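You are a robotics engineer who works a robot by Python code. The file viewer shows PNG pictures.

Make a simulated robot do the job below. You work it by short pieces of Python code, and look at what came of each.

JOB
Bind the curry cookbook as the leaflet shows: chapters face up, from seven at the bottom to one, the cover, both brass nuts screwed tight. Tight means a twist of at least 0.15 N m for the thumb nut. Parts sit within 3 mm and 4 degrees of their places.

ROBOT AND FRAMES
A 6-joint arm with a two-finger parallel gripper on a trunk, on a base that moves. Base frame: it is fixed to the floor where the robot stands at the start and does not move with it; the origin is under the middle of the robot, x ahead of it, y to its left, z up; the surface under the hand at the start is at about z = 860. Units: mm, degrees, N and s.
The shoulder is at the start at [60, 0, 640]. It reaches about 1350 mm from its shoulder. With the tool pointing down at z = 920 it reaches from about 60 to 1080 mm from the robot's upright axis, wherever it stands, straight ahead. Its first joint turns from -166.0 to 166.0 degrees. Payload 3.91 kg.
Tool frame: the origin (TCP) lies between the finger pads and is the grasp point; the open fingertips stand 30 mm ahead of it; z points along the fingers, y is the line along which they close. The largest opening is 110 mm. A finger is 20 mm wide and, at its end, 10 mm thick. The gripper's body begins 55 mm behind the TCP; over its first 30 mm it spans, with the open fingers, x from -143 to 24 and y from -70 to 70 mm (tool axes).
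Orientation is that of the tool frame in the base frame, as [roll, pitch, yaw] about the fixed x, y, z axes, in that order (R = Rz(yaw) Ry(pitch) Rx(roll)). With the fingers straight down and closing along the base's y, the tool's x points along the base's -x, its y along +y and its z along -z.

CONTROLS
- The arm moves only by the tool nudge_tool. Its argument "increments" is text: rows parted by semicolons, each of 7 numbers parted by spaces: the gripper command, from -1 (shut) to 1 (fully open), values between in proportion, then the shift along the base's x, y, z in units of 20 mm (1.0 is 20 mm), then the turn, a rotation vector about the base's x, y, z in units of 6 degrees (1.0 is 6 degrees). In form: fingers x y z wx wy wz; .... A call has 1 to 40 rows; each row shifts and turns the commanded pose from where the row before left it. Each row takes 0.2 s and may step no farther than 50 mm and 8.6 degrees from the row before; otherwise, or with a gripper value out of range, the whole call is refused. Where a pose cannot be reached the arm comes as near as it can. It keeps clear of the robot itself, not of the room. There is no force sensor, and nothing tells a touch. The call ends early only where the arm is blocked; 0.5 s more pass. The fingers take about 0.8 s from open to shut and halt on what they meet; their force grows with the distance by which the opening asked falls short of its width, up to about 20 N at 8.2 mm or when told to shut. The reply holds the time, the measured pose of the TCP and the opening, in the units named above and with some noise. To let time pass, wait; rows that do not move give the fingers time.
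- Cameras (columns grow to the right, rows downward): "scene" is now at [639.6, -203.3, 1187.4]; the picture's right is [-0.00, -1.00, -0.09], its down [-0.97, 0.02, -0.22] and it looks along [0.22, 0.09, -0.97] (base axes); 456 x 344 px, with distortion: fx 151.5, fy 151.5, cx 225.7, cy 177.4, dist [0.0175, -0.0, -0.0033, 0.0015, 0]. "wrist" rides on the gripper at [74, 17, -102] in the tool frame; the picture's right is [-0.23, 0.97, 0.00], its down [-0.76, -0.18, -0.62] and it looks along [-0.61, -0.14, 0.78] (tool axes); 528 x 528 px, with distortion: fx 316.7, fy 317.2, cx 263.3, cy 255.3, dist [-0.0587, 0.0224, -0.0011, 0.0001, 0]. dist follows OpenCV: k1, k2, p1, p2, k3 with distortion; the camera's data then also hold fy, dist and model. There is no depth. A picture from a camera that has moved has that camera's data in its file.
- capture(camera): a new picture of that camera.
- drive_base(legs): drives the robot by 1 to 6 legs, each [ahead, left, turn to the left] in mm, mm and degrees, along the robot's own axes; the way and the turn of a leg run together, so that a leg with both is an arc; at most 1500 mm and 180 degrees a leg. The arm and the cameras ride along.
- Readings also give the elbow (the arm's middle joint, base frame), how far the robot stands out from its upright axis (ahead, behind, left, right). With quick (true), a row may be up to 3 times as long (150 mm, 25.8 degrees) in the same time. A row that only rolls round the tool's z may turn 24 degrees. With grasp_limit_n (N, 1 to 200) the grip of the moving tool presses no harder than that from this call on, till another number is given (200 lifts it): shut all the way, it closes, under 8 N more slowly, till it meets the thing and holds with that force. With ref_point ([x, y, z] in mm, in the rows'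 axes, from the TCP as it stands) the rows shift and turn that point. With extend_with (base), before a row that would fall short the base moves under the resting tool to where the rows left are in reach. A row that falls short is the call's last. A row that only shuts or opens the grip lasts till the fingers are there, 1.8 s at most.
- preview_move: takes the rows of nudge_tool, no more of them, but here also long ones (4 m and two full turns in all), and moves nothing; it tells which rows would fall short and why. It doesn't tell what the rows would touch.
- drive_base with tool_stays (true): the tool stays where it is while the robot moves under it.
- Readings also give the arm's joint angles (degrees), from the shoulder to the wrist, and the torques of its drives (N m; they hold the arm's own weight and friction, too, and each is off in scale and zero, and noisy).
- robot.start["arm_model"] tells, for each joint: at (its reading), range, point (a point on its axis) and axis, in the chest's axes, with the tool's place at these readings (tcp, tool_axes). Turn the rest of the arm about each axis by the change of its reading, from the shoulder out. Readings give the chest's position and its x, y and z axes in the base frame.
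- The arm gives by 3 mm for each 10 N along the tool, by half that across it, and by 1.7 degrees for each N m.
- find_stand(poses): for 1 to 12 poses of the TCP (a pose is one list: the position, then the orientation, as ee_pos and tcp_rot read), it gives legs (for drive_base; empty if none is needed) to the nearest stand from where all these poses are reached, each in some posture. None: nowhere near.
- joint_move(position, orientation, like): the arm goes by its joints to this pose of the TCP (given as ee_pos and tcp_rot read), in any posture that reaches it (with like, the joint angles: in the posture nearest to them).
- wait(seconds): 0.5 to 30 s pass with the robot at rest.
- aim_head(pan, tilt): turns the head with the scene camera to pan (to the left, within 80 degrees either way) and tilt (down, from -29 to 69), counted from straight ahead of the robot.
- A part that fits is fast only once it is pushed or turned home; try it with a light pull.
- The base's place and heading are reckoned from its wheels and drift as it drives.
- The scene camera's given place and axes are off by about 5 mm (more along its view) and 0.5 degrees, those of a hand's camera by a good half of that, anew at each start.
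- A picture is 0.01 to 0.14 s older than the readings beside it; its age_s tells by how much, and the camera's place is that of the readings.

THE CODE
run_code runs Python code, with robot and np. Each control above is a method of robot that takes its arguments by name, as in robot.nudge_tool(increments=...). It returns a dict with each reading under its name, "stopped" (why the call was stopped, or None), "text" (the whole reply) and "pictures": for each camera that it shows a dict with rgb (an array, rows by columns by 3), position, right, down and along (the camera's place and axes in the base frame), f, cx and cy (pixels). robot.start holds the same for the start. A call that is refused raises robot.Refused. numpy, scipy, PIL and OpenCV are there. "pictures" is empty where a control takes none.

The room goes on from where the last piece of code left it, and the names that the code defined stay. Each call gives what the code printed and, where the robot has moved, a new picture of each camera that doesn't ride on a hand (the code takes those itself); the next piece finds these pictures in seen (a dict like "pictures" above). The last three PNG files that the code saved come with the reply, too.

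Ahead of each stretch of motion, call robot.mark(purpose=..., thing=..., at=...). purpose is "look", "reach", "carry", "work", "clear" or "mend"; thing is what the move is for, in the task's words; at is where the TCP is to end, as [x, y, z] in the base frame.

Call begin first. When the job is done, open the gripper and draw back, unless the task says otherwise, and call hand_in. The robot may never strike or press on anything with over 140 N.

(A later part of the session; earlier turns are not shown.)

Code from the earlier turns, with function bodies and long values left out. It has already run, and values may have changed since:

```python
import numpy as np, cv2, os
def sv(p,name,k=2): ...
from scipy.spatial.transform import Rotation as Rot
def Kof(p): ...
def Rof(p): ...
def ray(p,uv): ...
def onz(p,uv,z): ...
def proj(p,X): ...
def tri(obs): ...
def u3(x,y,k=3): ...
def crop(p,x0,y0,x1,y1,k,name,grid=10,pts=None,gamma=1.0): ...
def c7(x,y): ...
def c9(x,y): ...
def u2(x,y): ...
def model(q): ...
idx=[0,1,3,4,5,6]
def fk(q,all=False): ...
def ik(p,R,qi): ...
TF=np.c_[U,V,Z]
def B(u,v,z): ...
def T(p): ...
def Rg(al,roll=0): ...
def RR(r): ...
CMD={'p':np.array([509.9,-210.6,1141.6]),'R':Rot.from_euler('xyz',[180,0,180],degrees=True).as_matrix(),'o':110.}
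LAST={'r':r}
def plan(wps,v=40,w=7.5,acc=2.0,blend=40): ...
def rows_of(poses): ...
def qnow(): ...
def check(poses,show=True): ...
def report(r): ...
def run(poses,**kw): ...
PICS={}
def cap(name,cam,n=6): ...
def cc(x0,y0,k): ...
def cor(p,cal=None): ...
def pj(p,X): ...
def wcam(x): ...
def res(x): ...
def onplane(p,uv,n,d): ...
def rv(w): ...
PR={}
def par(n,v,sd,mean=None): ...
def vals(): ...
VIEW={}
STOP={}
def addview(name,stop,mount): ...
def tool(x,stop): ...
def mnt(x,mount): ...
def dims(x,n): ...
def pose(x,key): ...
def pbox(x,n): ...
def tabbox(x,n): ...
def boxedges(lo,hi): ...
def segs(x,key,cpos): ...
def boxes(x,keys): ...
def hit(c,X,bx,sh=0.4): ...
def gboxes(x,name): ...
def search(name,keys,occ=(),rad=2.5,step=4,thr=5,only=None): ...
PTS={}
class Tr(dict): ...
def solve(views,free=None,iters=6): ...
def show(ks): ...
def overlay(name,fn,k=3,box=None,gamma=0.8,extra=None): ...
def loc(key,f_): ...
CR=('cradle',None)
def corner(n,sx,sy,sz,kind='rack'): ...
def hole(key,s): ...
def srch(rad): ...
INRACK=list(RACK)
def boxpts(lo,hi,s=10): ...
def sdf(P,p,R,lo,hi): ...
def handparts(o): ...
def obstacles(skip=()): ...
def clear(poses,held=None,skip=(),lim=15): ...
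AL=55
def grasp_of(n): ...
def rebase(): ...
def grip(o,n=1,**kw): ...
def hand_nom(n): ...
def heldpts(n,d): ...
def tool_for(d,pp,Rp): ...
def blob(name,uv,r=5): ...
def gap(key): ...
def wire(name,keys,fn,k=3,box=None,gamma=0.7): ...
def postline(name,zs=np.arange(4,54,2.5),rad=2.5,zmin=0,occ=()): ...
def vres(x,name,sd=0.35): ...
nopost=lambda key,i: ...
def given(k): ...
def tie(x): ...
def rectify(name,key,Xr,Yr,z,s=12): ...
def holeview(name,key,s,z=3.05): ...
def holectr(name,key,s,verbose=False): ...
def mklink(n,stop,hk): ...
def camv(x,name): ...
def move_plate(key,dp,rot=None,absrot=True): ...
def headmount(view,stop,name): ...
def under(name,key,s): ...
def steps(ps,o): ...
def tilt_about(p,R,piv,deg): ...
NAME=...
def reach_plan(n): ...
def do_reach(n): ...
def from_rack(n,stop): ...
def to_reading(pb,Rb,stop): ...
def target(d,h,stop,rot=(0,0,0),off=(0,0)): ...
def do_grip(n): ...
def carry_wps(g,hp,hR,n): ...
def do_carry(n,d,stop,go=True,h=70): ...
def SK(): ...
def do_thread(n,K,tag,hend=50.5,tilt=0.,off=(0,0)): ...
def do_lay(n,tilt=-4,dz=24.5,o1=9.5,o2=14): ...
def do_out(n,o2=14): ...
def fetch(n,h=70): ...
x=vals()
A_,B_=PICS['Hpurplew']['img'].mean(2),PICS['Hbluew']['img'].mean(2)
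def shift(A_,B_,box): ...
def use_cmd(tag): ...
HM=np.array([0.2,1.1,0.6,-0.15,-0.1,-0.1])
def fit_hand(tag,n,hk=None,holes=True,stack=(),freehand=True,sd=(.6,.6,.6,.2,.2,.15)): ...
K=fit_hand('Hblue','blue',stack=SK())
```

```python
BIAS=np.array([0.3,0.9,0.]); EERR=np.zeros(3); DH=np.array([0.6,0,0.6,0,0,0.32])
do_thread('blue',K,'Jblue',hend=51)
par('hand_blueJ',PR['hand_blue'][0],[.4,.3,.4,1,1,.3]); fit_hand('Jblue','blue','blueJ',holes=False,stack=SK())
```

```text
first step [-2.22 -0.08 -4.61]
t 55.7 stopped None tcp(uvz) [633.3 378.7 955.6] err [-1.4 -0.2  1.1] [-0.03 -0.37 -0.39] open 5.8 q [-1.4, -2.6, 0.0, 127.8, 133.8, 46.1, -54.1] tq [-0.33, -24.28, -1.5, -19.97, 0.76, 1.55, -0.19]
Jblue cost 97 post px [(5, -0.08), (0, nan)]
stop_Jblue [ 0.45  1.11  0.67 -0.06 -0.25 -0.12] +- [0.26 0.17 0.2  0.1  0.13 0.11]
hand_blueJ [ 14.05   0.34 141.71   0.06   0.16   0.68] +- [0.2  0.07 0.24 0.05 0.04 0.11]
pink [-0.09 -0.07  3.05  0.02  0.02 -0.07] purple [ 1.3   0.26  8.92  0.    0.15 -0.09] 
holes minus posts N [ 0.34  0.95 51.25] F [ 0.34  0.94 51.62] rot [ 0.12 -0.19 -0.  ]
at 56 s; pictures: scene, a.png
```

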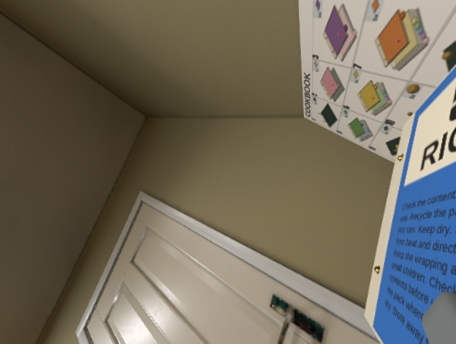

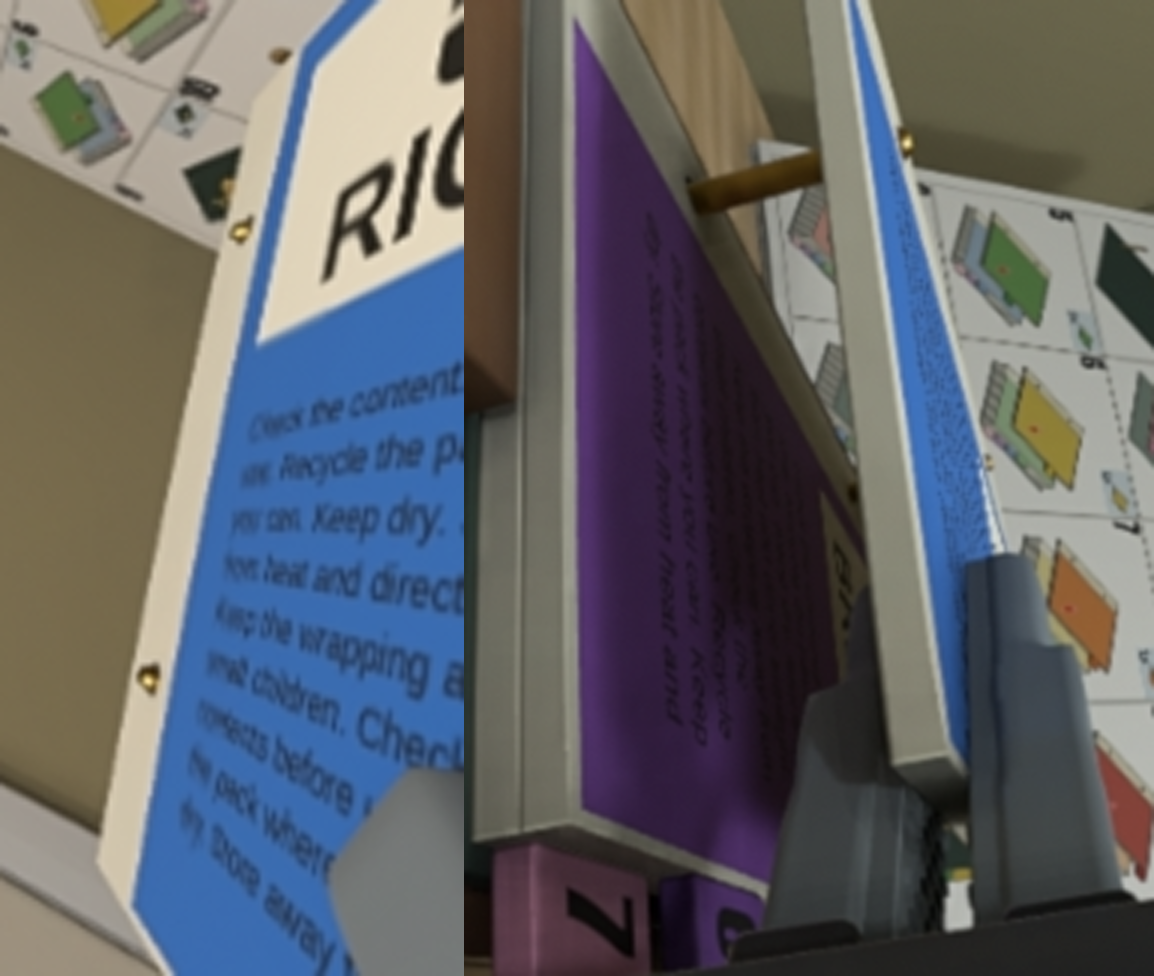

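```python
do_lay('blue'); do_out('blue')
def dry(n):
    sav=dict(CMD); sr=LAST['r']
    g,ps=reach_plan(n); Qs=check(ps); clear(ps,lim=18); CMD['p'],CMD['R'],CMD['o']=ps[-1]
    q=np.zeros(7); q[idx]=Qs[-1]; LAST['r']={'joint angles':q}
    do_carry(n,np.r_[hand_nom(n),0,0,0],'Hblue',go=False)
    CMD.update(sav); LAST['r']=sr
dry('green')
```

```text
clearance [(5.2, 'body', 'cradle', 0), (6.0, 'fing', 'stack', 3)]
t 57.4 stopped None tcp(uvz) [635.7 378.8 942.3] err [1.  0.1 1. ] [-0.26  0.08 -0.36] open 9.3 q [-1.6, -2.5, 0.0, 127.8, 131.0, 43.1, -54.5] tq [0.91, -23.42, -1.34, -19.09, 0.52, 1.37, -0.21]
clearance [(3.9, 'fing', 'stack', 0)]
t 58.9 stopped None tcp(uvz) [568.4 364.1 943.3] err [-0.3 -0.6 -0.5] [-0.07 -0.18 -0.45] open 14.2 q [-3.2, -8.9, 0.0, 134.0, 133.2, 42.4, -56.0] tq [-0.15, -16.42, -1.2, -18.75, 0.41, 1.08, -0.08]
rows 17 qmin [ -3. -16. 107. -11.  27. -56.] qmax [  8.  -9. 134. 133.  54.  22.] max step [ 1.  2.  4. 21.  7. 16.]
clearance [(6.6, 'fing', 'green', 16), (9.1, 'fing', 'red', 16), (12.8, 'fing', 'stack', 0)]
rows 19 qmin [ -1. -10.  99. -11.  32. -50.] qmax [  8.  -3. 126. 131.  55.  19.] max step [ 1.  2.  4. 17.  5. 13.]
clearance [(0.4, 'held', 'rib01', 2), (2.0, 'held', 'rib0-1', 1), (5.3, 'held', 'rack', 0), (10.0, 'held', 'post1', 18), (10.1, 'held', 'post-1', 18), (10.5, 'body', 'cradle', 18), (14.9, 'body', 'stack', 18), (15.8, 'held', 'table', 0)]
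at 59 s; pictures: scene, a.png
```

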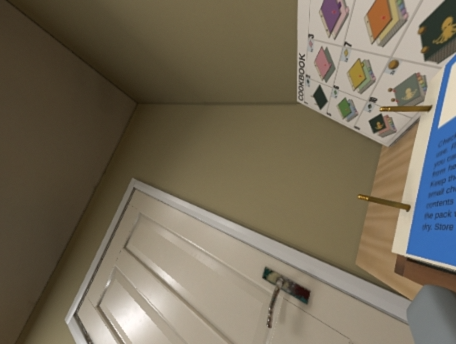

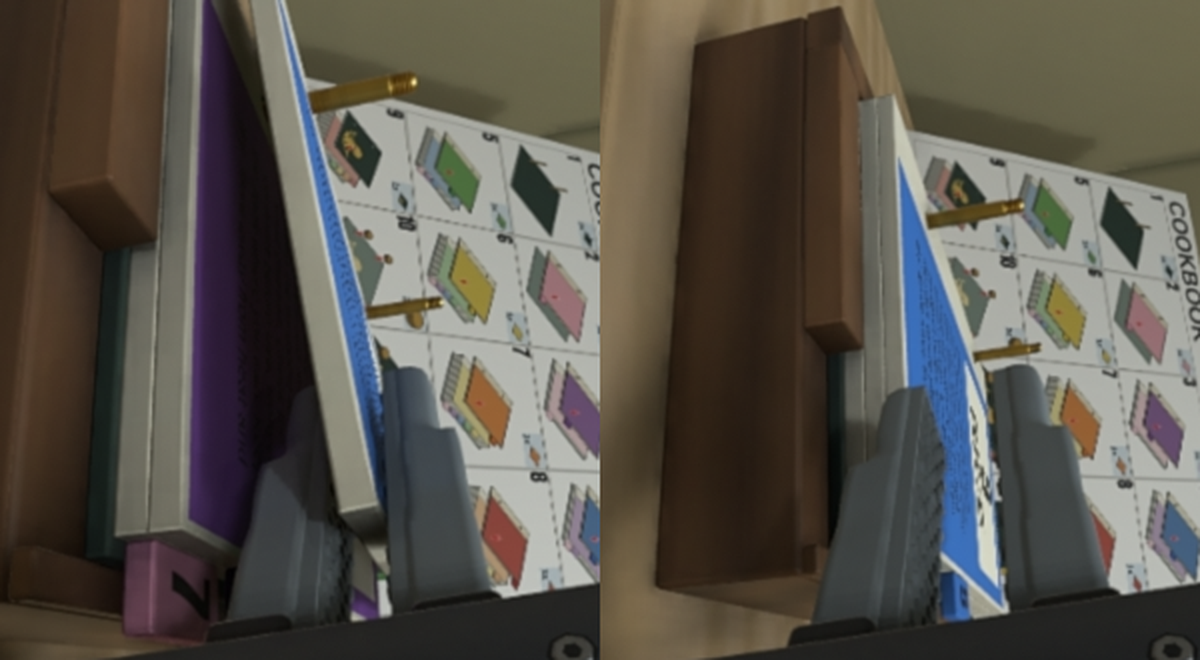

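```python
def carry_wps(g,hp,hR,n):
    h=T(hp); left=[PR['rack_'+k][0][1] for k in INRACK if k!=n and PR['rack_'+k][0][1]>g[1]+5]
    if left:
        return [(B(g[0],g[1],g[2]+70),Rg(AL),0,0.8),(B(g[0],g[1],1202),Rg(AL),0),(B(645,max(g[1]+120,205),1180),Rg(AL,32),0),(B(h[0],h[1]-12,1085),Rg(AL,78),0),(hp+[0,0,30],hR,0),(hp,hR,0,0.5)]
    return [(B(g[0],g[1],g[2]+70),Rg(AL),0,0.8),(B(g[0],g[1],1115),Rg(AL),0),(B(648,(g[1]+h[1])/2,1125),Rg(AL,38),0),(B(h[0],h[1]-15,1060),Rg(AL,80),0),(hp+[0,0,30],hR,0),(hp,hR,0,0.5)]
def fetch(n,h=70,ref='Hblue'):
    do_reach(n); x=vals(); e=tool(x,'G'+n)[0]-grasp_of(n)
    assert np.abs(e).max()<3 and not LAST['r']['stopped'], e
    d=do_grip(n); assert 3<LAST['r']['opening']<7.5
    tag=do_carry(n,d,ref,h=h); assert not LAST['r']['stopped']
    K=fit_hand(tag,n,stack=SK())
    overlay(tag+'s','a.png',k=4,box=(330,60,456,344)); overlay(tag+'w','b.png',k=3,box=(0,0,330,340)); return K
dry('green')
K=fetch('green')
```

```text
rows 17 qmin [ -3. -16. 107. -11.  27. -56.] qmax [  8.  -9. 134. 133.  54.  22.] max step [ 1.  2.  4. 21.  7. 16.]
clearance [(6.6, 'fing', 'green', 16), (9.1, 'fing', 'red', 16), (12.8, 'fing', 'stack', 0)]
rows 19 qmin [ -1. -10.  99. -11.  33. -50.] qmax [  8.  -3. 126. 131.  55.  19.] max step [ 1.  2.  4. 17.  4. 12.]
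clearance [(0.9, 'held', 'rib01', 1), (2.0, 'held', 'rib0-1', 1), (5.3, 'held', 'rack', 0), (10.0, 'held', 'post1', 18), (10.1, 'held', 'post-1', 18), (10.5, 'body', 'cradle', 18), (14.9, 'body', 'stack', 18), (15.8, 'held', 'table', 0)]
rows 17 qmin [ -3. -16. 107. -11.  27. -56.] qmax [  8.  -9. 134. 133.  54.  22.] max step [ 1.  2.  4. 21.  7. 16.]
clearance [(6.6, 'fing', 'green', 16), (9.1, 'fing', 'red', 16), (12.8, 'fing', 'stack', 0)]
t 62.7 stopped None tcp(uvz) [ 657.1  135.9 1009.5] err [ 1.5 -0.4  0. ] [-0.08  0.1   0.34] open 20.4 q [7.8, -9.7, 0.0, 110.0, -10.6, 45.9, 18.2] tq [0.4, -17.11, -0.99, -21.18, -0.24, -0.84, 0.03]
cost 85 tool - grasp point [-0.8   0.01 -0.6 ]
stop_Ggreen [-1.7   0.75 -0.62  0.12 -0.06 -0.  ] +- [0.13 0.06 0.07 0.03 0.06 0.03]
t 63.2 stopped None tcp(uvz) [ 657.1  135.7 1009.8] err [ 1.5 -0.7  0.3] [ 0.08 -0.1   0.36] open 5.7 q [7.9, -9.7, 0.0, 110.1, -10.5, 45.6, 18.2] tq [0.68, -17.79, -1.73, -21.03, -0.2, -0.72, -0.07]
cost 66 from rack [ 13.22  -0.14 140.85  -0.06   0.25   0.07]
rows 19 qmin [ -1. -10.  99. -11.  33. -51.] qmax [  8.  -3. 126. 132.  55.  18.] max step [ 1.  2.  4. 17.  4. 12.]
clearance [(0.7, 'held', 'rib01', 0), (1.9, 'held', 'rib0-1', 1), (4.4, 'held', 'rack', 0), (9.7, 'body', 'cradle', 18), (10.0, 'held', 'post1', 18), (10.1, 'held', 'post-1', 18), (14.7, 'body', 'stack', 17), (14.8, 'held', 'table', 0)]
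t 67.5 stopped None tcp(uvz) [634.4 379.4 972.8] err [-0.8  0.5 -0.6] [-0.03 -0.1  -0.37] open 5.7 q [-1.4, -3.3, 0.0, 126.5, 132.0, 45.1, -51.6] tq [0.07, -23.72, -1.36, -19.81, 0.6, 1.51, -0.06]
Hgreens -1 [377.93 269.61] len 8.1 model 8.2 contrast 97.0 off [-0.03 -0.04]
Hgreens 1 [400.85 157.45] len 7.2 model 7.7 contrast 72.0 off [-0.15 -0.13]
Hgreen cost 93 post px [(15, -0.0), (10, 0.0)]
stop_Hgreen [ 0.66  1.56 -0.42 -0.09 -0.14 -0.01] +- [0.13 0.26 0.18 0.09 0.12 0.07]
hand_green [ 14.17   0.37 141.72   0.04   0.15   0.55] +- [0.12 0.07 0.2  0.04 0.04 0.08]
pink [-0.19 -0.25  3.04 -0.1  -0.02 -0.29] purple [ 0.05  0.24  9.01 -0.01  0.02 -0.14] blue [-1.1  -0.65 15.07 -0.14  0.02 -0.35] 
holes minus posts N [ 0.34  1.57 69.47] F [ 0.33  1.88 69.54] rot [ 0.32 -0.03  0.16]
at 67 s; pictures: scene, a.png, b.png
```

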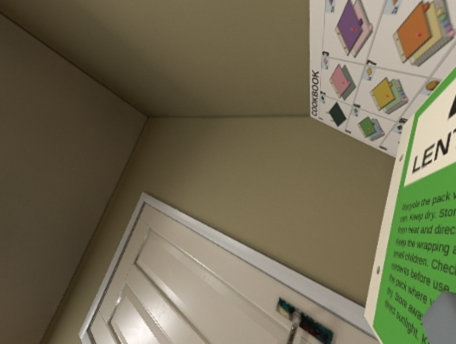

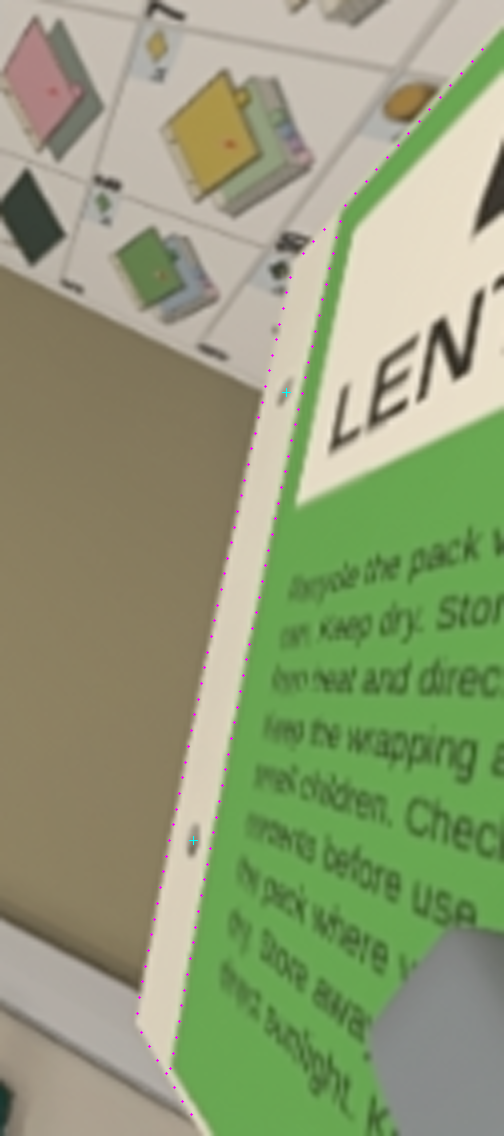

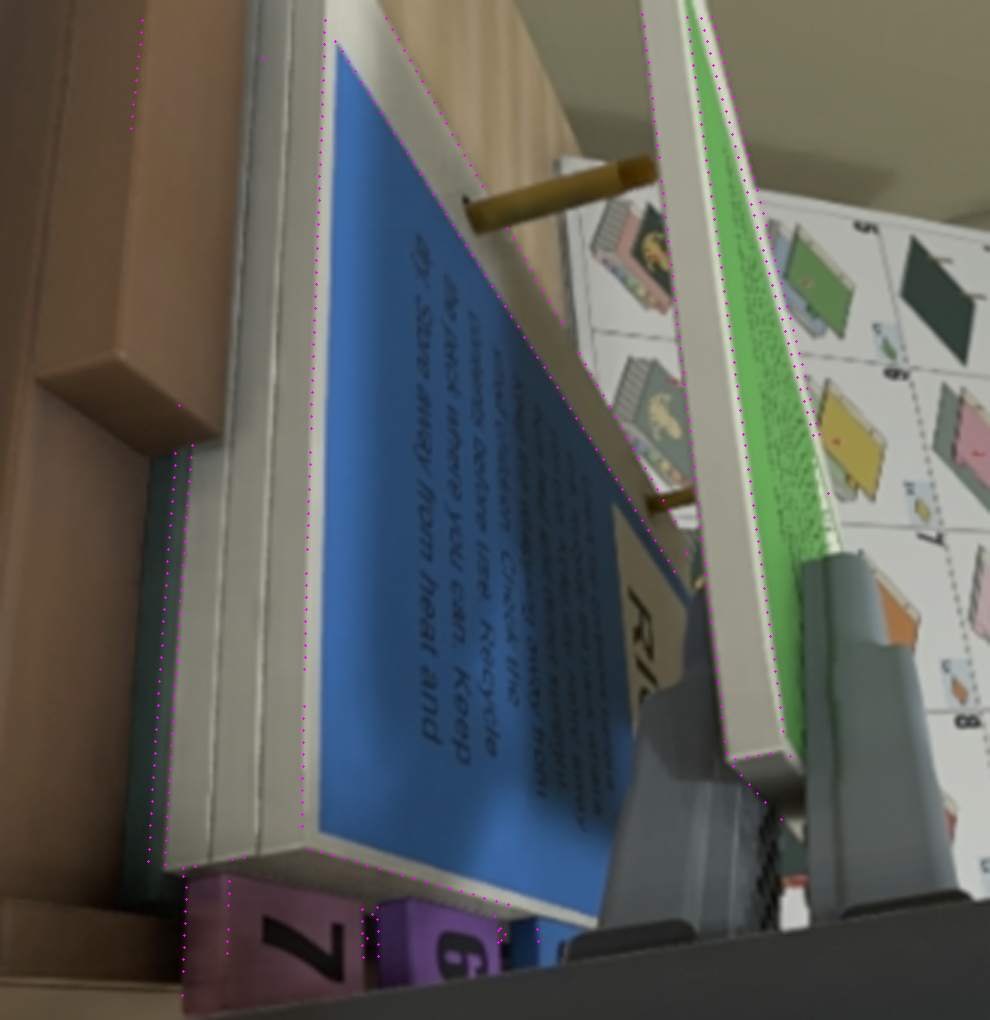

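```python
def threaded(n,tag):
    par('hand_'+n+'J',PR['hand_'+n][0],[.4,.3,.4,1,1,.3]); fit_hand(tag,n,n+'J',holes=False,stack=SK())
    d=PR['hand_'+n+'J'][0]-PR['hand_'+n][0]; print('change in hand',d.round(2)); return abs(d[1])<0.8
do_thread('green',K,'Jgreen',hend=51); print(threaded('green','Jgreen'))
```

```text
first step [-0.39 -0.69 -4.27]
t 69.0 stopped None tcp(uvz) [635.8 377.7 956.1] err [ 1.  -0.5  0.4] [ 0.28 -0.14 -0.21] open 5.7 q [-1.2, -2.5, 0.0, 127.7, 133.2, 46.5, -53.5] tq [0.87, -24.7, -1.5, -19.21, 0.67, 1.62, -0.22]
Jgreen cost 107 post px [(9, 0.02), (0, nan)]
stop_Jgreen [-0.14  1.48  0.51 -0.03 -0.18 -0.22] +- [0.21 0.14 0.19 0.09 0.13 0.06]
hand_greenJ [ 14.5    0.34 141.8    0.05   0.16   0.68] +- [0.21 0.07 0.24 0.05 0.04 0.11]
pink [ 0.02  0.47  3.15 -0.14 -0.01 -0.42] purple [ 0.14  0.45  9.09 -0.07  0.04 -0.47] blue [-1.27  0.39 14.77 -0.18  0.07 -0.29] 
holes minus posts N [-0.27  0.84 52.07] F [-0.27  0.68 52.12] rot [ 0.07 -0.02 -0.08]
change in hand [ 0.33 -0.03  0.08  0.01  0.02  0.13]
True
at 69 s; pictures: scene, a.png
```

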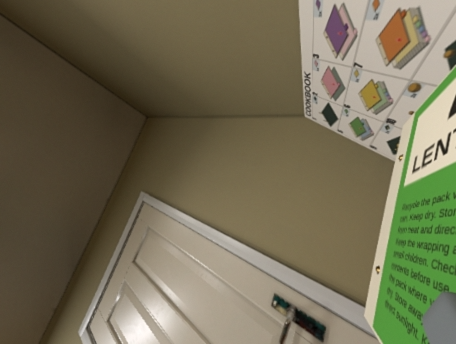

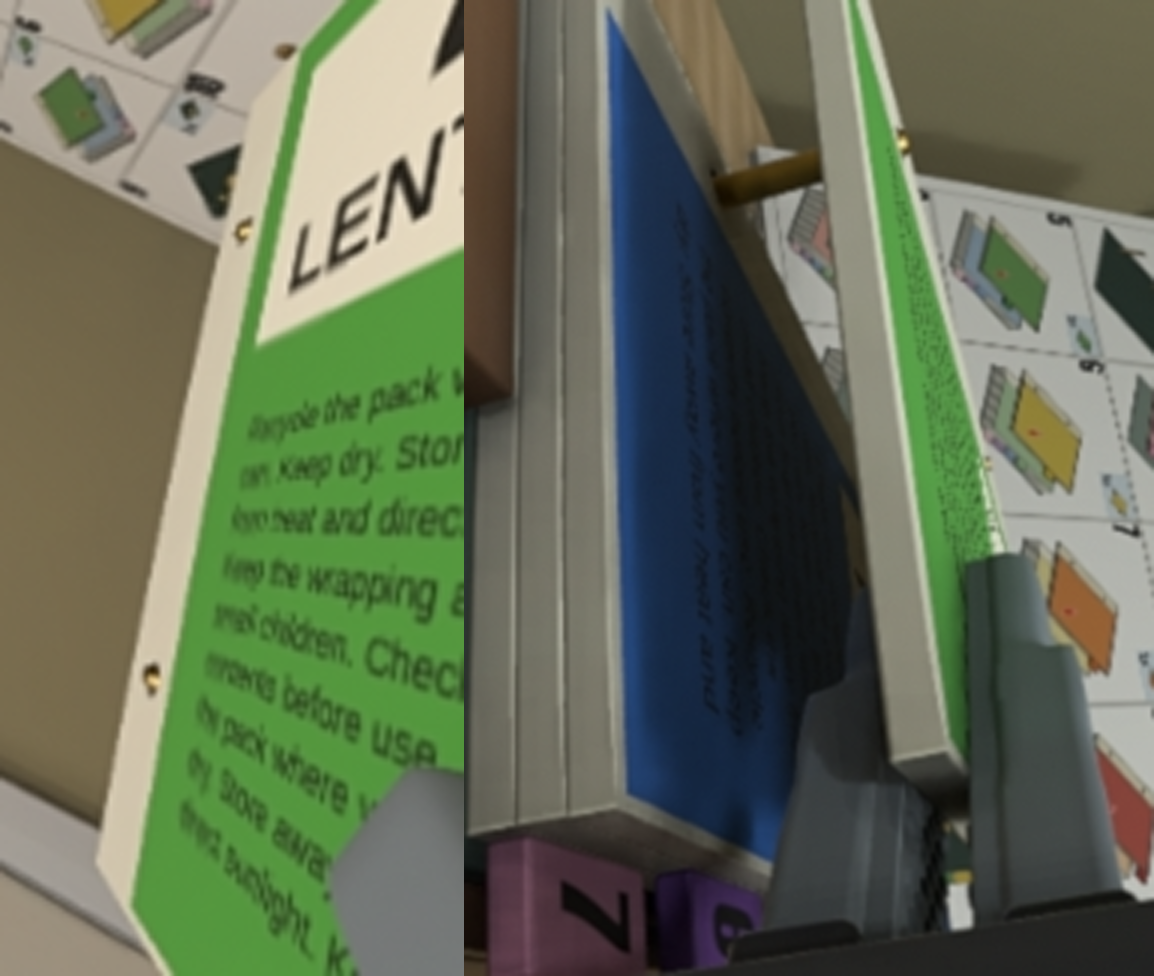

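```python
do_lay('green'); do_out('green'); dry('yellow')
```

```text
clearance [(5.9, 'body', 'cradle', 0), (6.0, 'fing', 'stack', 3)]
t 70.1 stopped None tcp(uvz) [632.9 377.8 948.7] err [-2.  -0.1  1.4] [-0.18 -0.02 -0.08] open 9.9 q [-1.3, -2.8, 0.0, 127.4, 129.7, 43.1, -53.0] tq [0.02, -22.42, -1.73, -19.57, 0.63, 1.33, -0.12]
clearance [(3.9, 'fing', 'stack', 0)]
t 71.4 stopped None tcp(uvz) [569.1 363.8 951.1] err [ 0.2 -0.1  1.3] [ 0.29 -0.23 -0.06] open 13.9 q [-2.9, -9.2, 0.0, 133.5, 131.7, 42.3, -54.3] tq [-0.23, -16.55, -1.51, -18.37, 0.47, 1.17, -0.03]
rows 20 qmin [ -3. -18. 106.  12.  29. -54.] qmax [ 38.  -9. 134. 132.  56.   5.] max step [ 4.  2.  3. 20.  7. 15.]
clearance [(6.6, 'fing', 'yellow', 19), (12.5, 'fing', 'stack', 0)]
rows 25 qmin [ -1. -11.  89.  10.  33. -50.] qmax [ 37.  -3. 126. 131.  66.  15.] max step [ 3.  2.  5. 17.  5. 13.]
clearance [(0.7, 'held', 'rib71', 1), (2.2, 'held', 'rib7-1', 1), (5.1, 'held', 'rack', 0), (10.0, 'held', 'post1', 24), (10.1, 'held', 'post-1', 24), (10.5, 'body', 'cradle', 24), (14.9, 'body', 'stack', 24), (15.6, 'held', 'table', 0)]
at 71 s; pictures: scene, a.png
```

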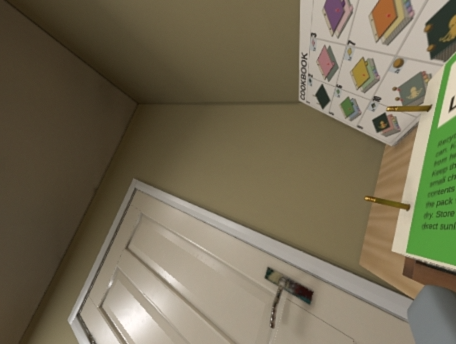

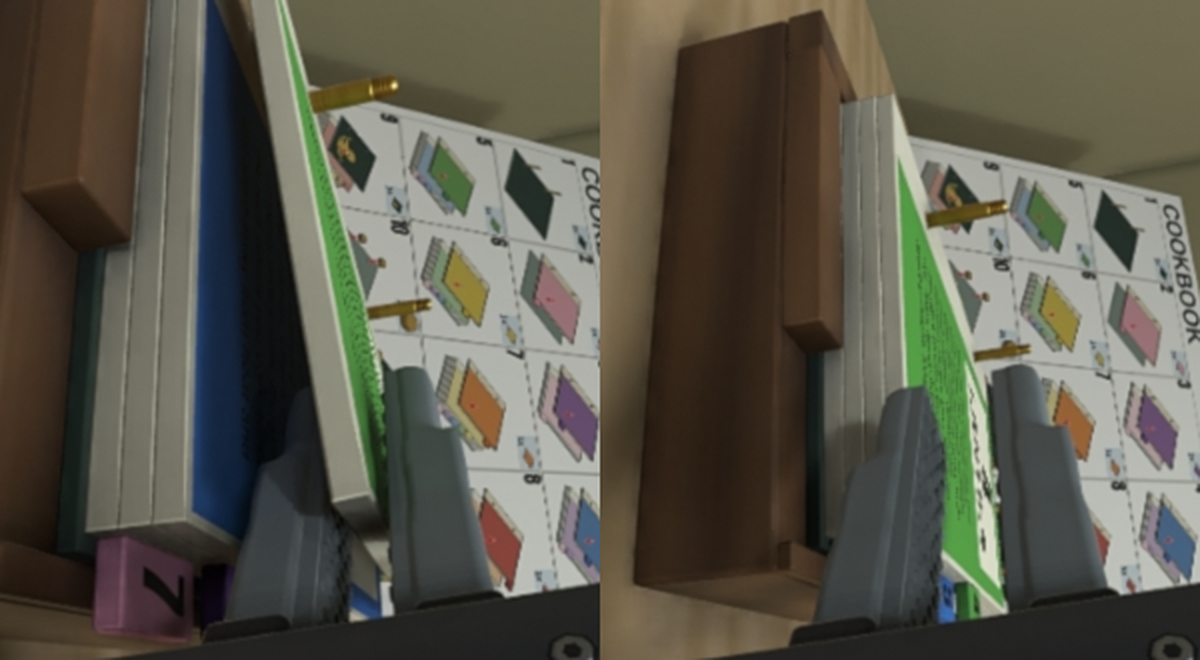

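```python
HM=np.array([0.3,1.25,0.4,-0.12,-0.14,-0.08]); DH=np.array([0.7,0,0.7,0,0,0.37])
PR['stop_ref']=[HM.copy(),HM.copy(),np.ones(6)]
K=fetch('yellow',h=72,ref='ref')
```

```text
rows 20 qmin [ -3. -18. 106.  12.  29. -54.] qmax [ 38.  -9. 134. 132.  56.   5.] max step [ 4.  2.  3. 20.  7. 15.]
clearance [(6.6, 'fing', 'yellow', 19), (12.5, 'fing', 'stack', 0)]
t 76.7 stopped None tcp(uvz) [ 655.2 -114.7 1010.2] err [-0.3  0.7  1. ] [ 0.24 -0.3  -0.03] open 19.9 q [37.2, -9.1, 0.0, 109.6, 13.0, 46.1, -22.1] tq [-0.48, -17.44, -1.33, -20.9, 0.44, -0.79, 0.01]
cost 55 tool - grasp point [-0.15  0.13 -0.21]
stop_Gyellow [ 0.71 -0.3  -1.25  0.05 -0.09  0.04] +- [0.08 0.04 0.05 0.04 0.07 0.03]
t 77.3 stopped None tcp(uvz) [ 655.1 -114.8 1009.8] err [-0.4  0.7  0.6] [ 0.16 -0.3  -0.08] open 5.9 q [37.2, -9.1, 0.0, 109.6, 12.8, 46.0, -22.0] tq [-0.97, -17.86, -1.55, -20.0, 0.34, -0.58, 0.1]
cost 47 from rack [ 13.96  -0.39 141.13  -0.28   0.05   0.49]
rows 25 qmin [ -1. -11.  89.  10.  33. -51.] qmax [ 37.  -3. 126. 132.  66.  15.] max step [ 3.  2.  5. 17.  5. 13.]
clearance [(0.5, 'held', 'rib71', 0), (2.1, 'held', 'rib7-1', 2), (2.8, 'held', 'rack', 0), (12.0, 'body', 'cradle', 24), (12.0, 'held', 'post1', 24), (12.2, 'held', 'post-1', 24), (13.1, 'held', 'table', 0), (15.2, 'body', 'stack', 23)]
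t 82.9 stopped None tcp(uvz) [633.7 377.3 976.1] err [-1.1 -1.2  0.4] [-0.16  0.07 -0.27] open 5.9 q [-1.5, -3.7, 0.0, 126.5, 132.2, 44.3, -51.4] tq [-0.51, -23.75, -1.49, -20.56, 0.76, 1.46, -0.11]
Hyellows -1 [378.01 270.28] len 8.2 model 8.2 contrast 94.0 off [-0.05  0.01]
Hyellows 1 [400.87 157.7 ] len 7.2 model 7.7 contrast 71.0 off [-0.07 -0.61]
Hyellow cost 92 post px [(12, 0.04), (6, -0.02)]
stop_Hyellow [ 0.19  1.48  0.24 -0.06 -0.11 -0.12] +- [0.11 0.16 0.15 0.07 0.12 0.04]
hand_yellow [ 14.72   0.19 141.68   0.05   0.21   0.91] +- [0.15 0.07 0.21 0.04 0.04 0.1 ]
pink [ 0.07  0.56  3.12 -0.09  0.04 -0.51] purple [-0.07  0.    8.99  0.01 -0.01 -0.06] blue [-1.03 -0.51 15.06 -0.16 -0.06 -0.45] green [-0.68 -0.21 21.09  0.03  0.05 -0.36] 
holes minus posts N [ 0.13  0.92 72.24] F [ 0.13  0.96 71.97] rot [0.3  0.14 0.02]
at 83 s; pictures: scene, a.png, b.png
```

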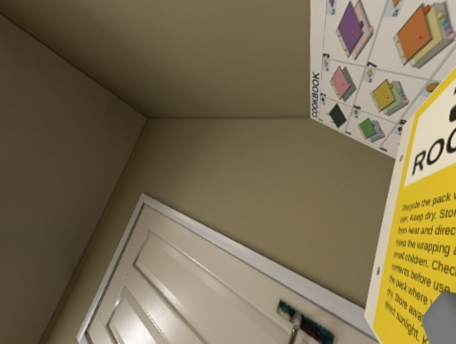

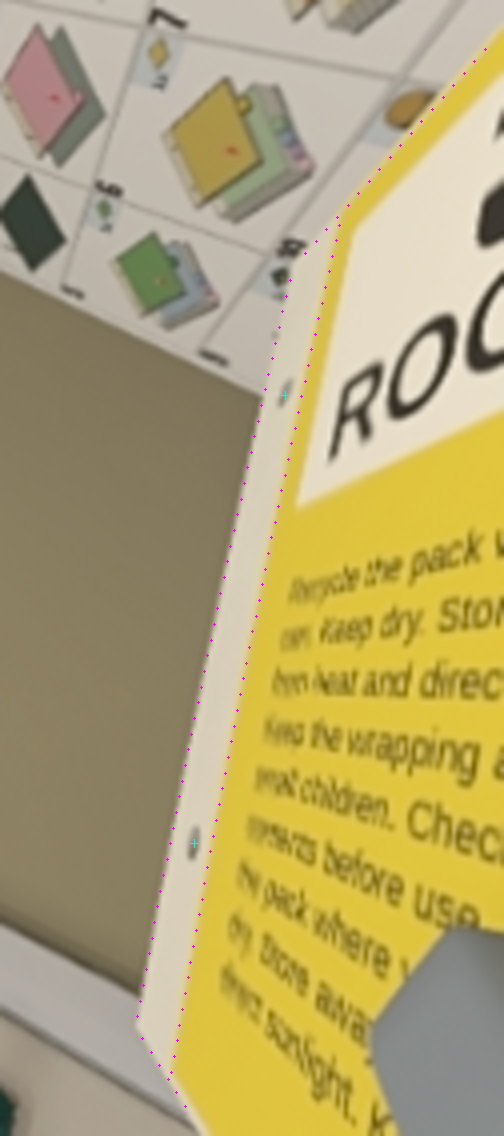

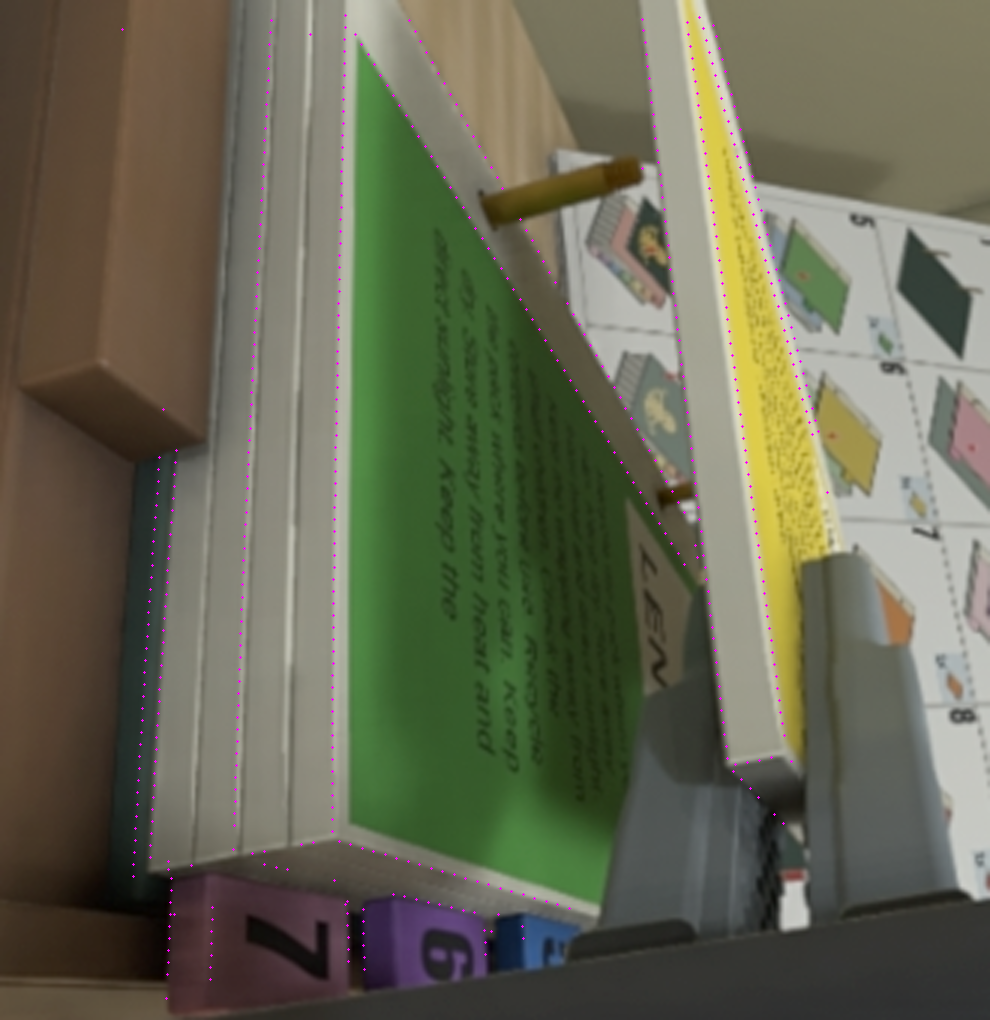

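```python
do_thread('yellow',K,'Jyellow',hend=50.5); print(threaded('yellow','Jyellow'))
```

```text
first step [ 0.12 -0.08 -4.52]
t 85.0 stopped None tcp(uvz) [633.8 379.7 956.6] err [-1.2  1.3  2. ] [-0.29 -0.22 -0.25] open 5.9 q [-1.5, -2.6, 0.0, 127.7, 133.7, 45.8, -54.1] tq [1.27, -24.14, -1.53, -19.3, 0.76, 1.63, -0.14]
Jyellow cost 96 post px [(4, -0.0), (0, nan)]
stop_Jyellow [ 0.11  1.57  0.7  -0.14 -0.24 -0.  ] +- [0.24 0.13 0.18 0.09 0.14 0.11]
hand_yellowJ [ 14.92   0.24 141.71   0.1    0.21   0.99] +- [0.2  0.07 0.24 0.05 0.04 0.11]
pink [ 0.26  0.96  3.05 -0.04 -0.   -0.3 ] purple [ 0.17  0.2   9.08 -0.08  0.07 -0.24] blue [-0.11  0.35 15.   -0.   -0.   -0.44] green [-0.85  0.38 21.04  0.04 -0.04 -0.02] 
holes minus posts N [-0.18  1.05 50.88] F [-0.18  1.42 51.11] rot [-0.02 -0.12  0.19]
change in hand [0.2  0.05 0.03 0.05 0.   0.08]
True
at 85 s; pictures: scene, a.png
```

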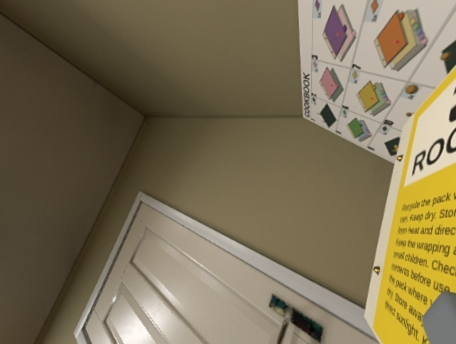

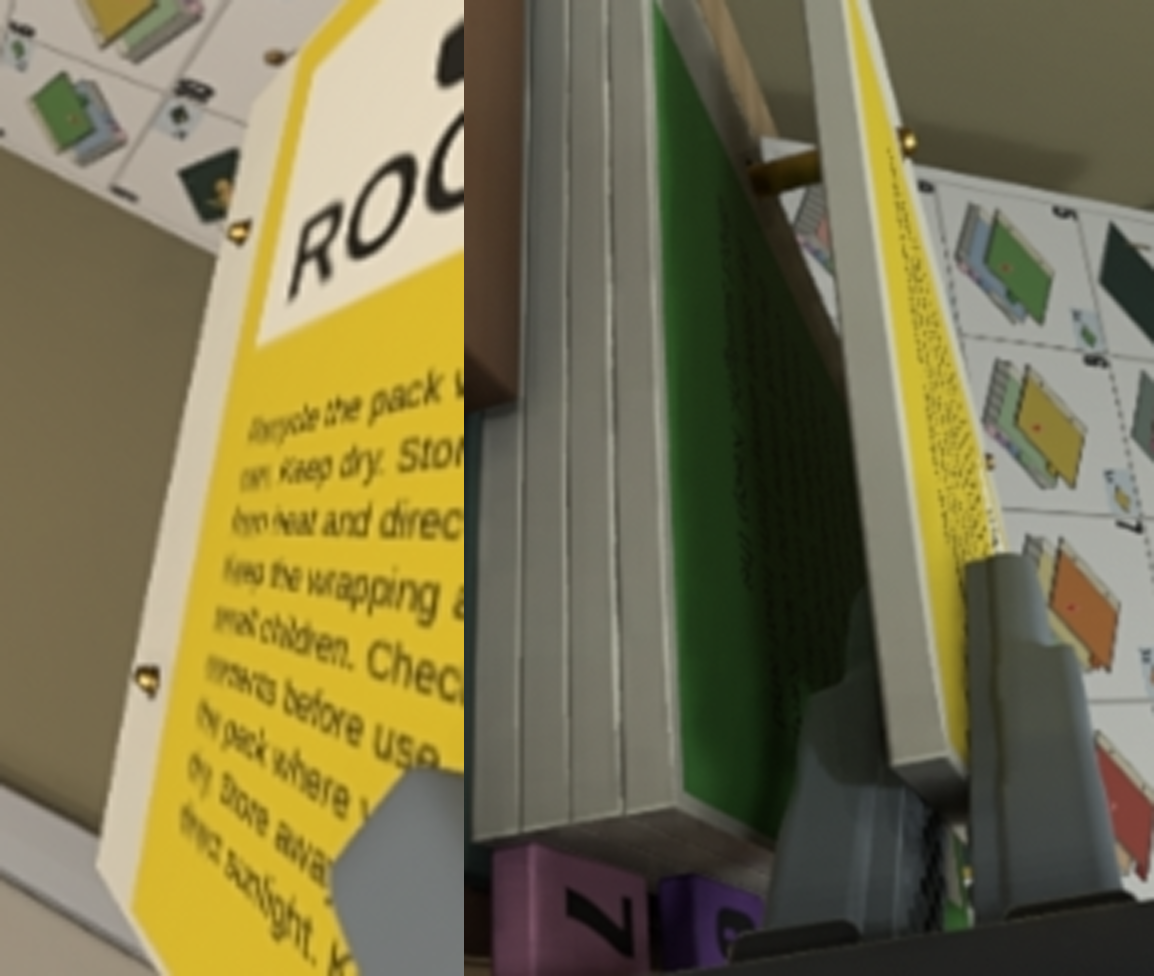

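```python
do_lay('yellow'); do_out('yellow')
TILT=-4
def do_carry(n,d,stop,go=True,h=70):
    hp,hR=target(d,h,stop,rot=(TILT,0,0)); ps=steps(plan(carry_wps(T(CMD['p']),hp,hR,n),acc=2),0); check(ps); clear(ps,held=heldpts(n,d),skip=[n],lim=16)
    if not go: return
    robot.mark(purpose='carry',thing=NAME[n],at=hp.round(0).tolist())
    run(ps); INRACK.remove(n); tag='H'+n; cap(tag+'s','scene',8); cap(tag+'w','wrist',6); return tag
dry('orange')
```

```text
clearance [(5.5, 'body', 'cradle', 0), (6.0, 'fing', 'stack', 3)]
t 86.3 stopped None tcp(uvz) [635.4 378.1 953.5] err [ 0.4 -0.1  0.2] [-0.08  0.17 -0.13] open 9.7 q [-1.4, -3.1, 0.0, 127.0, 129.7, 42.5, -52.6] tq [0.02, -24.52, -1.64, -19.19, 0.79, 1.29, -0.1]
clearance [(3.9, 'fing', 'stack', 0)]
t 87.8 stopped None tcp(uvz) [567.8 363.7 958.4] err [-1.2 -0.4  2.6] [ 0.    0.11 -0.22] open 13.9 q [-3.0, -9.8, 0.0, 133.1, 131.0, 40.9, -53.2] tq [0.18, -15.45, -1.31, -19.23, 0.5, 1.19, -0.1]
rows 19 qmin [ -3. -18. 108.   6.  29. -53.] qmax [ 29. -10. 133. 131.  54.   9.] max step [ 3.  2.  3. 19.  6. 14.]
clearance [(6.6, 'fing', 'orange', 18), (12.0, 'fing', 'stack', 0)]
rows 23 qmin [ -1. -11.  90.   5.  33. -48.] qmax [ 29.  -4. 125. 126.  65.  15.] max step [ 3.  2.  5. 17.  5. 13.]
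clearance [(0.8, 'held', 'rib51', 1), (2.1, 'held', 'rib5-1', 1), (5.3, 'held', 'rack', 0), (10.1, 'held', 'post1', 22), (10.2, 'held', 'post-1', 22), (15.8, 'held', 'table', 0)]
at 88 s; pictures: scene, a.png
```

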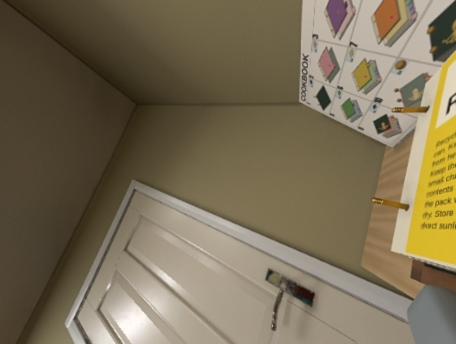

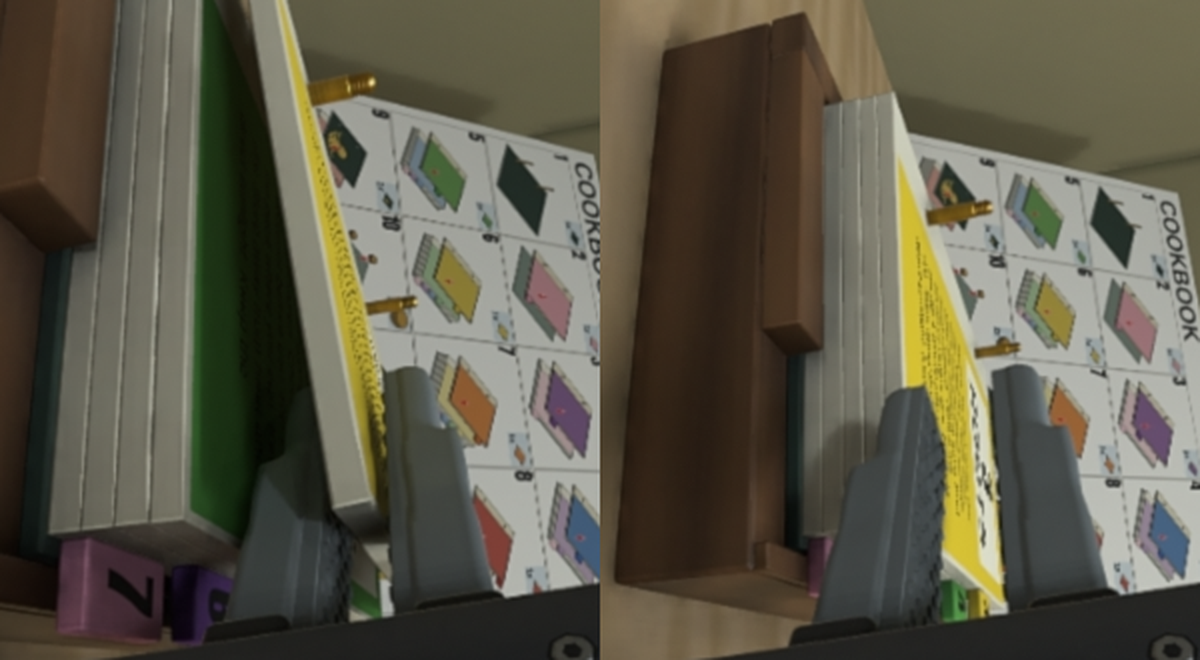

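```python
K=fetch('orange',h=76,ref='ref')
```

```text
rows 19 qmin [ -3. -18. 108.   6.  29. -53.] qmax [ 29. -10. 133. 131.  54.   9.] max step [ 3.  2.  3. 19.  6. 14.]
clearance [(6.6, 'fing', 'orange', 18), (12.0, 'fing', 'stack', 0)]
t 92.6 stopped None tcp(uvz) [ 655.7  -42.6 1009.4] err [0.2 1.  0.1] [ 0.16 -0.    0.01] open 19.8 q [28.9, -10.5, 0.0, 110.8, 6.4, 45.0, -10.7] tq [-0.05, -16.88, -1.09, -20.52, 0.05, -0.85, 0.15]
cost 49 tool - grasp point [ 0.47  0.61 -0.49]
stop_Gorange [ 0.83 -0.05 -0.56  0.09 -0.03  0.01] +- [0.09 0.04 0.05 0.03 0.06 0.03]
t 93.1 stopped None tcp(uvz) [ 655.5  -42.7 1009.2] err [ 0.1  0.8 -0.1] [-0.08  0.   -0.16] open 5.7 q [28.8, -10.5, 0.0, 110.8, 6.0, 45.0, -10.4] tq [-1.14, -16.13, -1.02, -20.27, 0.49, -0.58, 0.14]
cost 52 from rack [ 12.69  -0.44 141.17  -0.23   0.07  -0.11]
rows 23 qmin [ -1. -11.  90.   5.  33. -47.] qmax [ 29.  -4. 124. 125.  65.  15.] max step [ 3.  2.  5. 17.  5. 12.]
clearance [(0.6, 'held', 'rib51', 0), (2.0, 'held', 'rib5-1', 1), (4.5, 'held', 'rack', 0), (14.9, 'held', 'table', 0), (15.9, 'held', 'post1', 22)]
t 99.1 stopped None tcp(uvz) [634.6 378.1 988.4] err [-0.5 -0.6  0. ] [-0.08 -0.1  -0.33] open 5.7 q [-1.3, -4.7, 0.0, 124.6, 125.6, 40.6, -47.4] tq [0.75, -22.88, -1.02, -20.61, 0.74, 1.43, -0.05]
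Horanges -1 [377.99 270.21] len 8.2 model 8.2 contrast 89.0 off [-0.02  0.  ]
Horanges 1 [400.98 157.66] len 7.6 model 7.7 contrast 58.0 off [-0.15 -0.15]
Horange cost 97 post px [(8, 0.0), (4, 0.01)]
stop_Horange [ 0.77  1.26  0.19 -0.04 -0.07 -0.02] +- [0.12 0.17 0.16 0.07 0.13 0.05]
hand_orange [ 14.3    0.35 141.19   0.04   0.15   0.51] +- [0.12 0.07 0.2  0.04 0.04 0.08]
pink [-0.02 -0.18  2.98  0.03 -0.   -0.24] purple [-0.48 -0.04  9.1  -0.13 -0.11 -0.26] blue [-0.32 -0.08 14.86  0.09 -0.09 -0.3 ] green [-0.12  0.07 20.94  0.06 -0.01 -0.21] yellow [-0.67 -0.4  26.98 -0.01  0.07 -0.36] 
holes minus posts N [-0.52  0.62 76.34] F [-0.52  1.2  76.08] rot [-3.69  0.13  0.31]
at 99 s; pictures: scene, a.png, b.png
```

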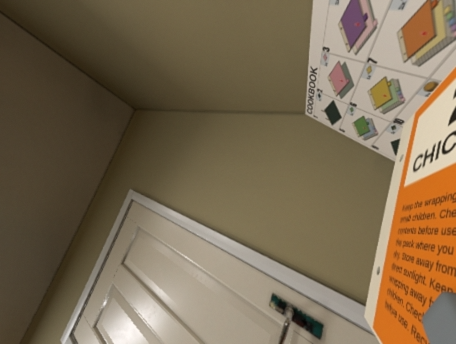

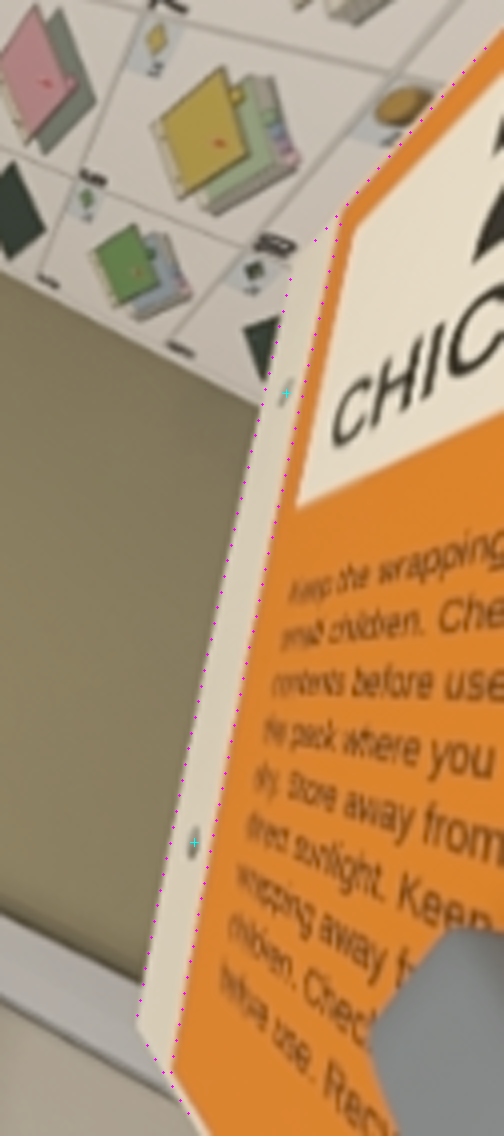

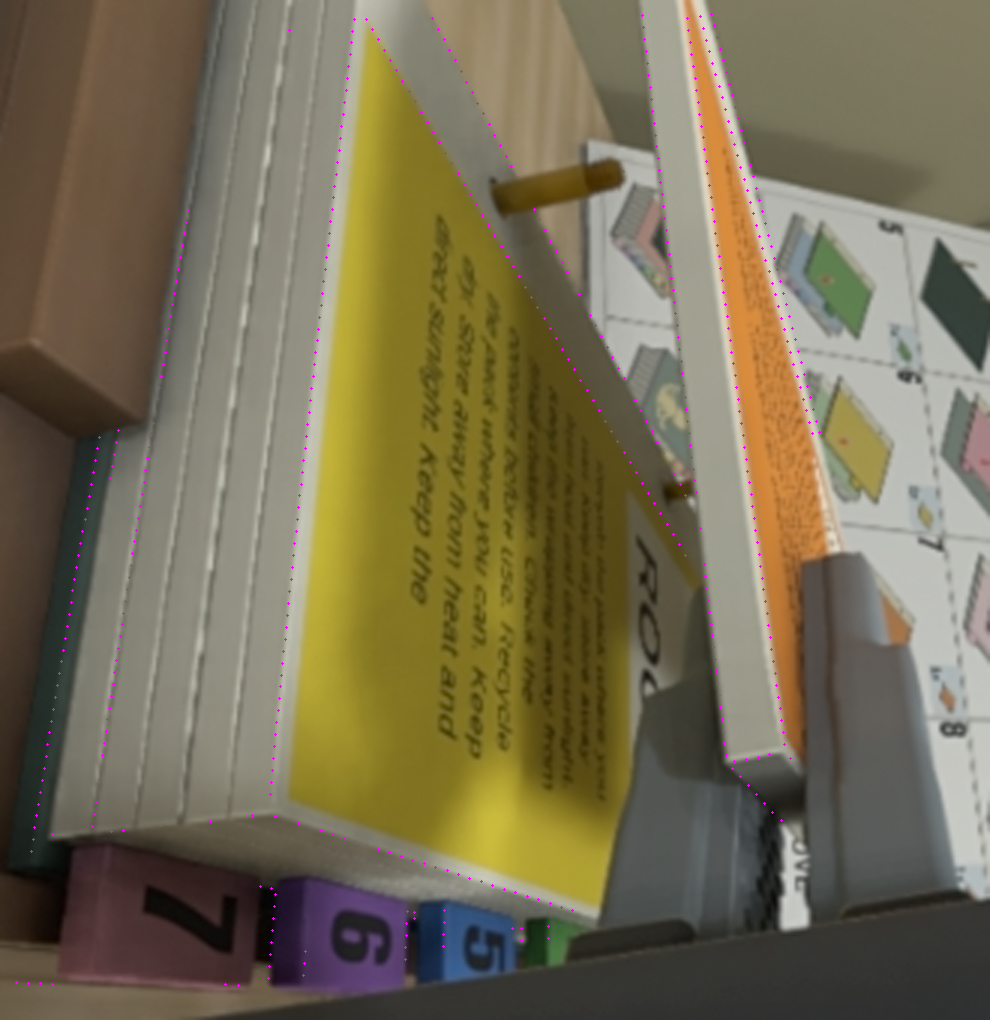

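```python
BIAS=np.array([0.15,0.95,0.])
do_thread('orange',K,'Jorange',hend=50,tilt=-4); print(threaded('orange','Jorange'))
```

```text
first step [-0.01  0.38 -4.5 ]
t 100.7 stopped None tcp(uvz) [636.  379.3 963. ] err [0.9 0.2 0.3] [-0.24 -0.12  0.06] open 5.7 q [-1.3, -3.4, 0.0, 126.2, 128.1, 42.0, -51.1] tq [0.49, -23.81, -1.29, -19.9, 0.75, 1.4, -0.15]
Jorange cost 107 post px [(4, -0.05), (1, 0.1)]
stop_Jorange [ 0.88  1.09  0.57 -0.21 -0.09  0.13] +- [0.17 0.17 0.17 0.08 0.15 0.08]
hand_orangeJ [ 14.71   0.31 141.21   0.04   0.16   0.65] +- [0.21 0.07 0.24 0.05 0.04 0.11]
pink [-0.32 -0.37  3.18 -0.13 -0.02 -0.35] purple [ 0.08  0.39  9.08 -0.08  0.02 -0.24] blue [ 0.14  0.47 15.05 -0.06  0.08 -0.21] green [ 0.05 -0.31 20.99  0.01 -0.    0.24] yellow [-0.55  0.39 26.98  0.02 -0.03 -0.13] 
holes minus posts N [-0.39  0.87 49.97] F [-0.39  1.43 49.97] rot [-4.16 -0.01  0.29]
change in hand [ 0.41 -0.05  0.01  0.    0.01  0.14]
True
at 101 s; pictures: scene, a.png
```

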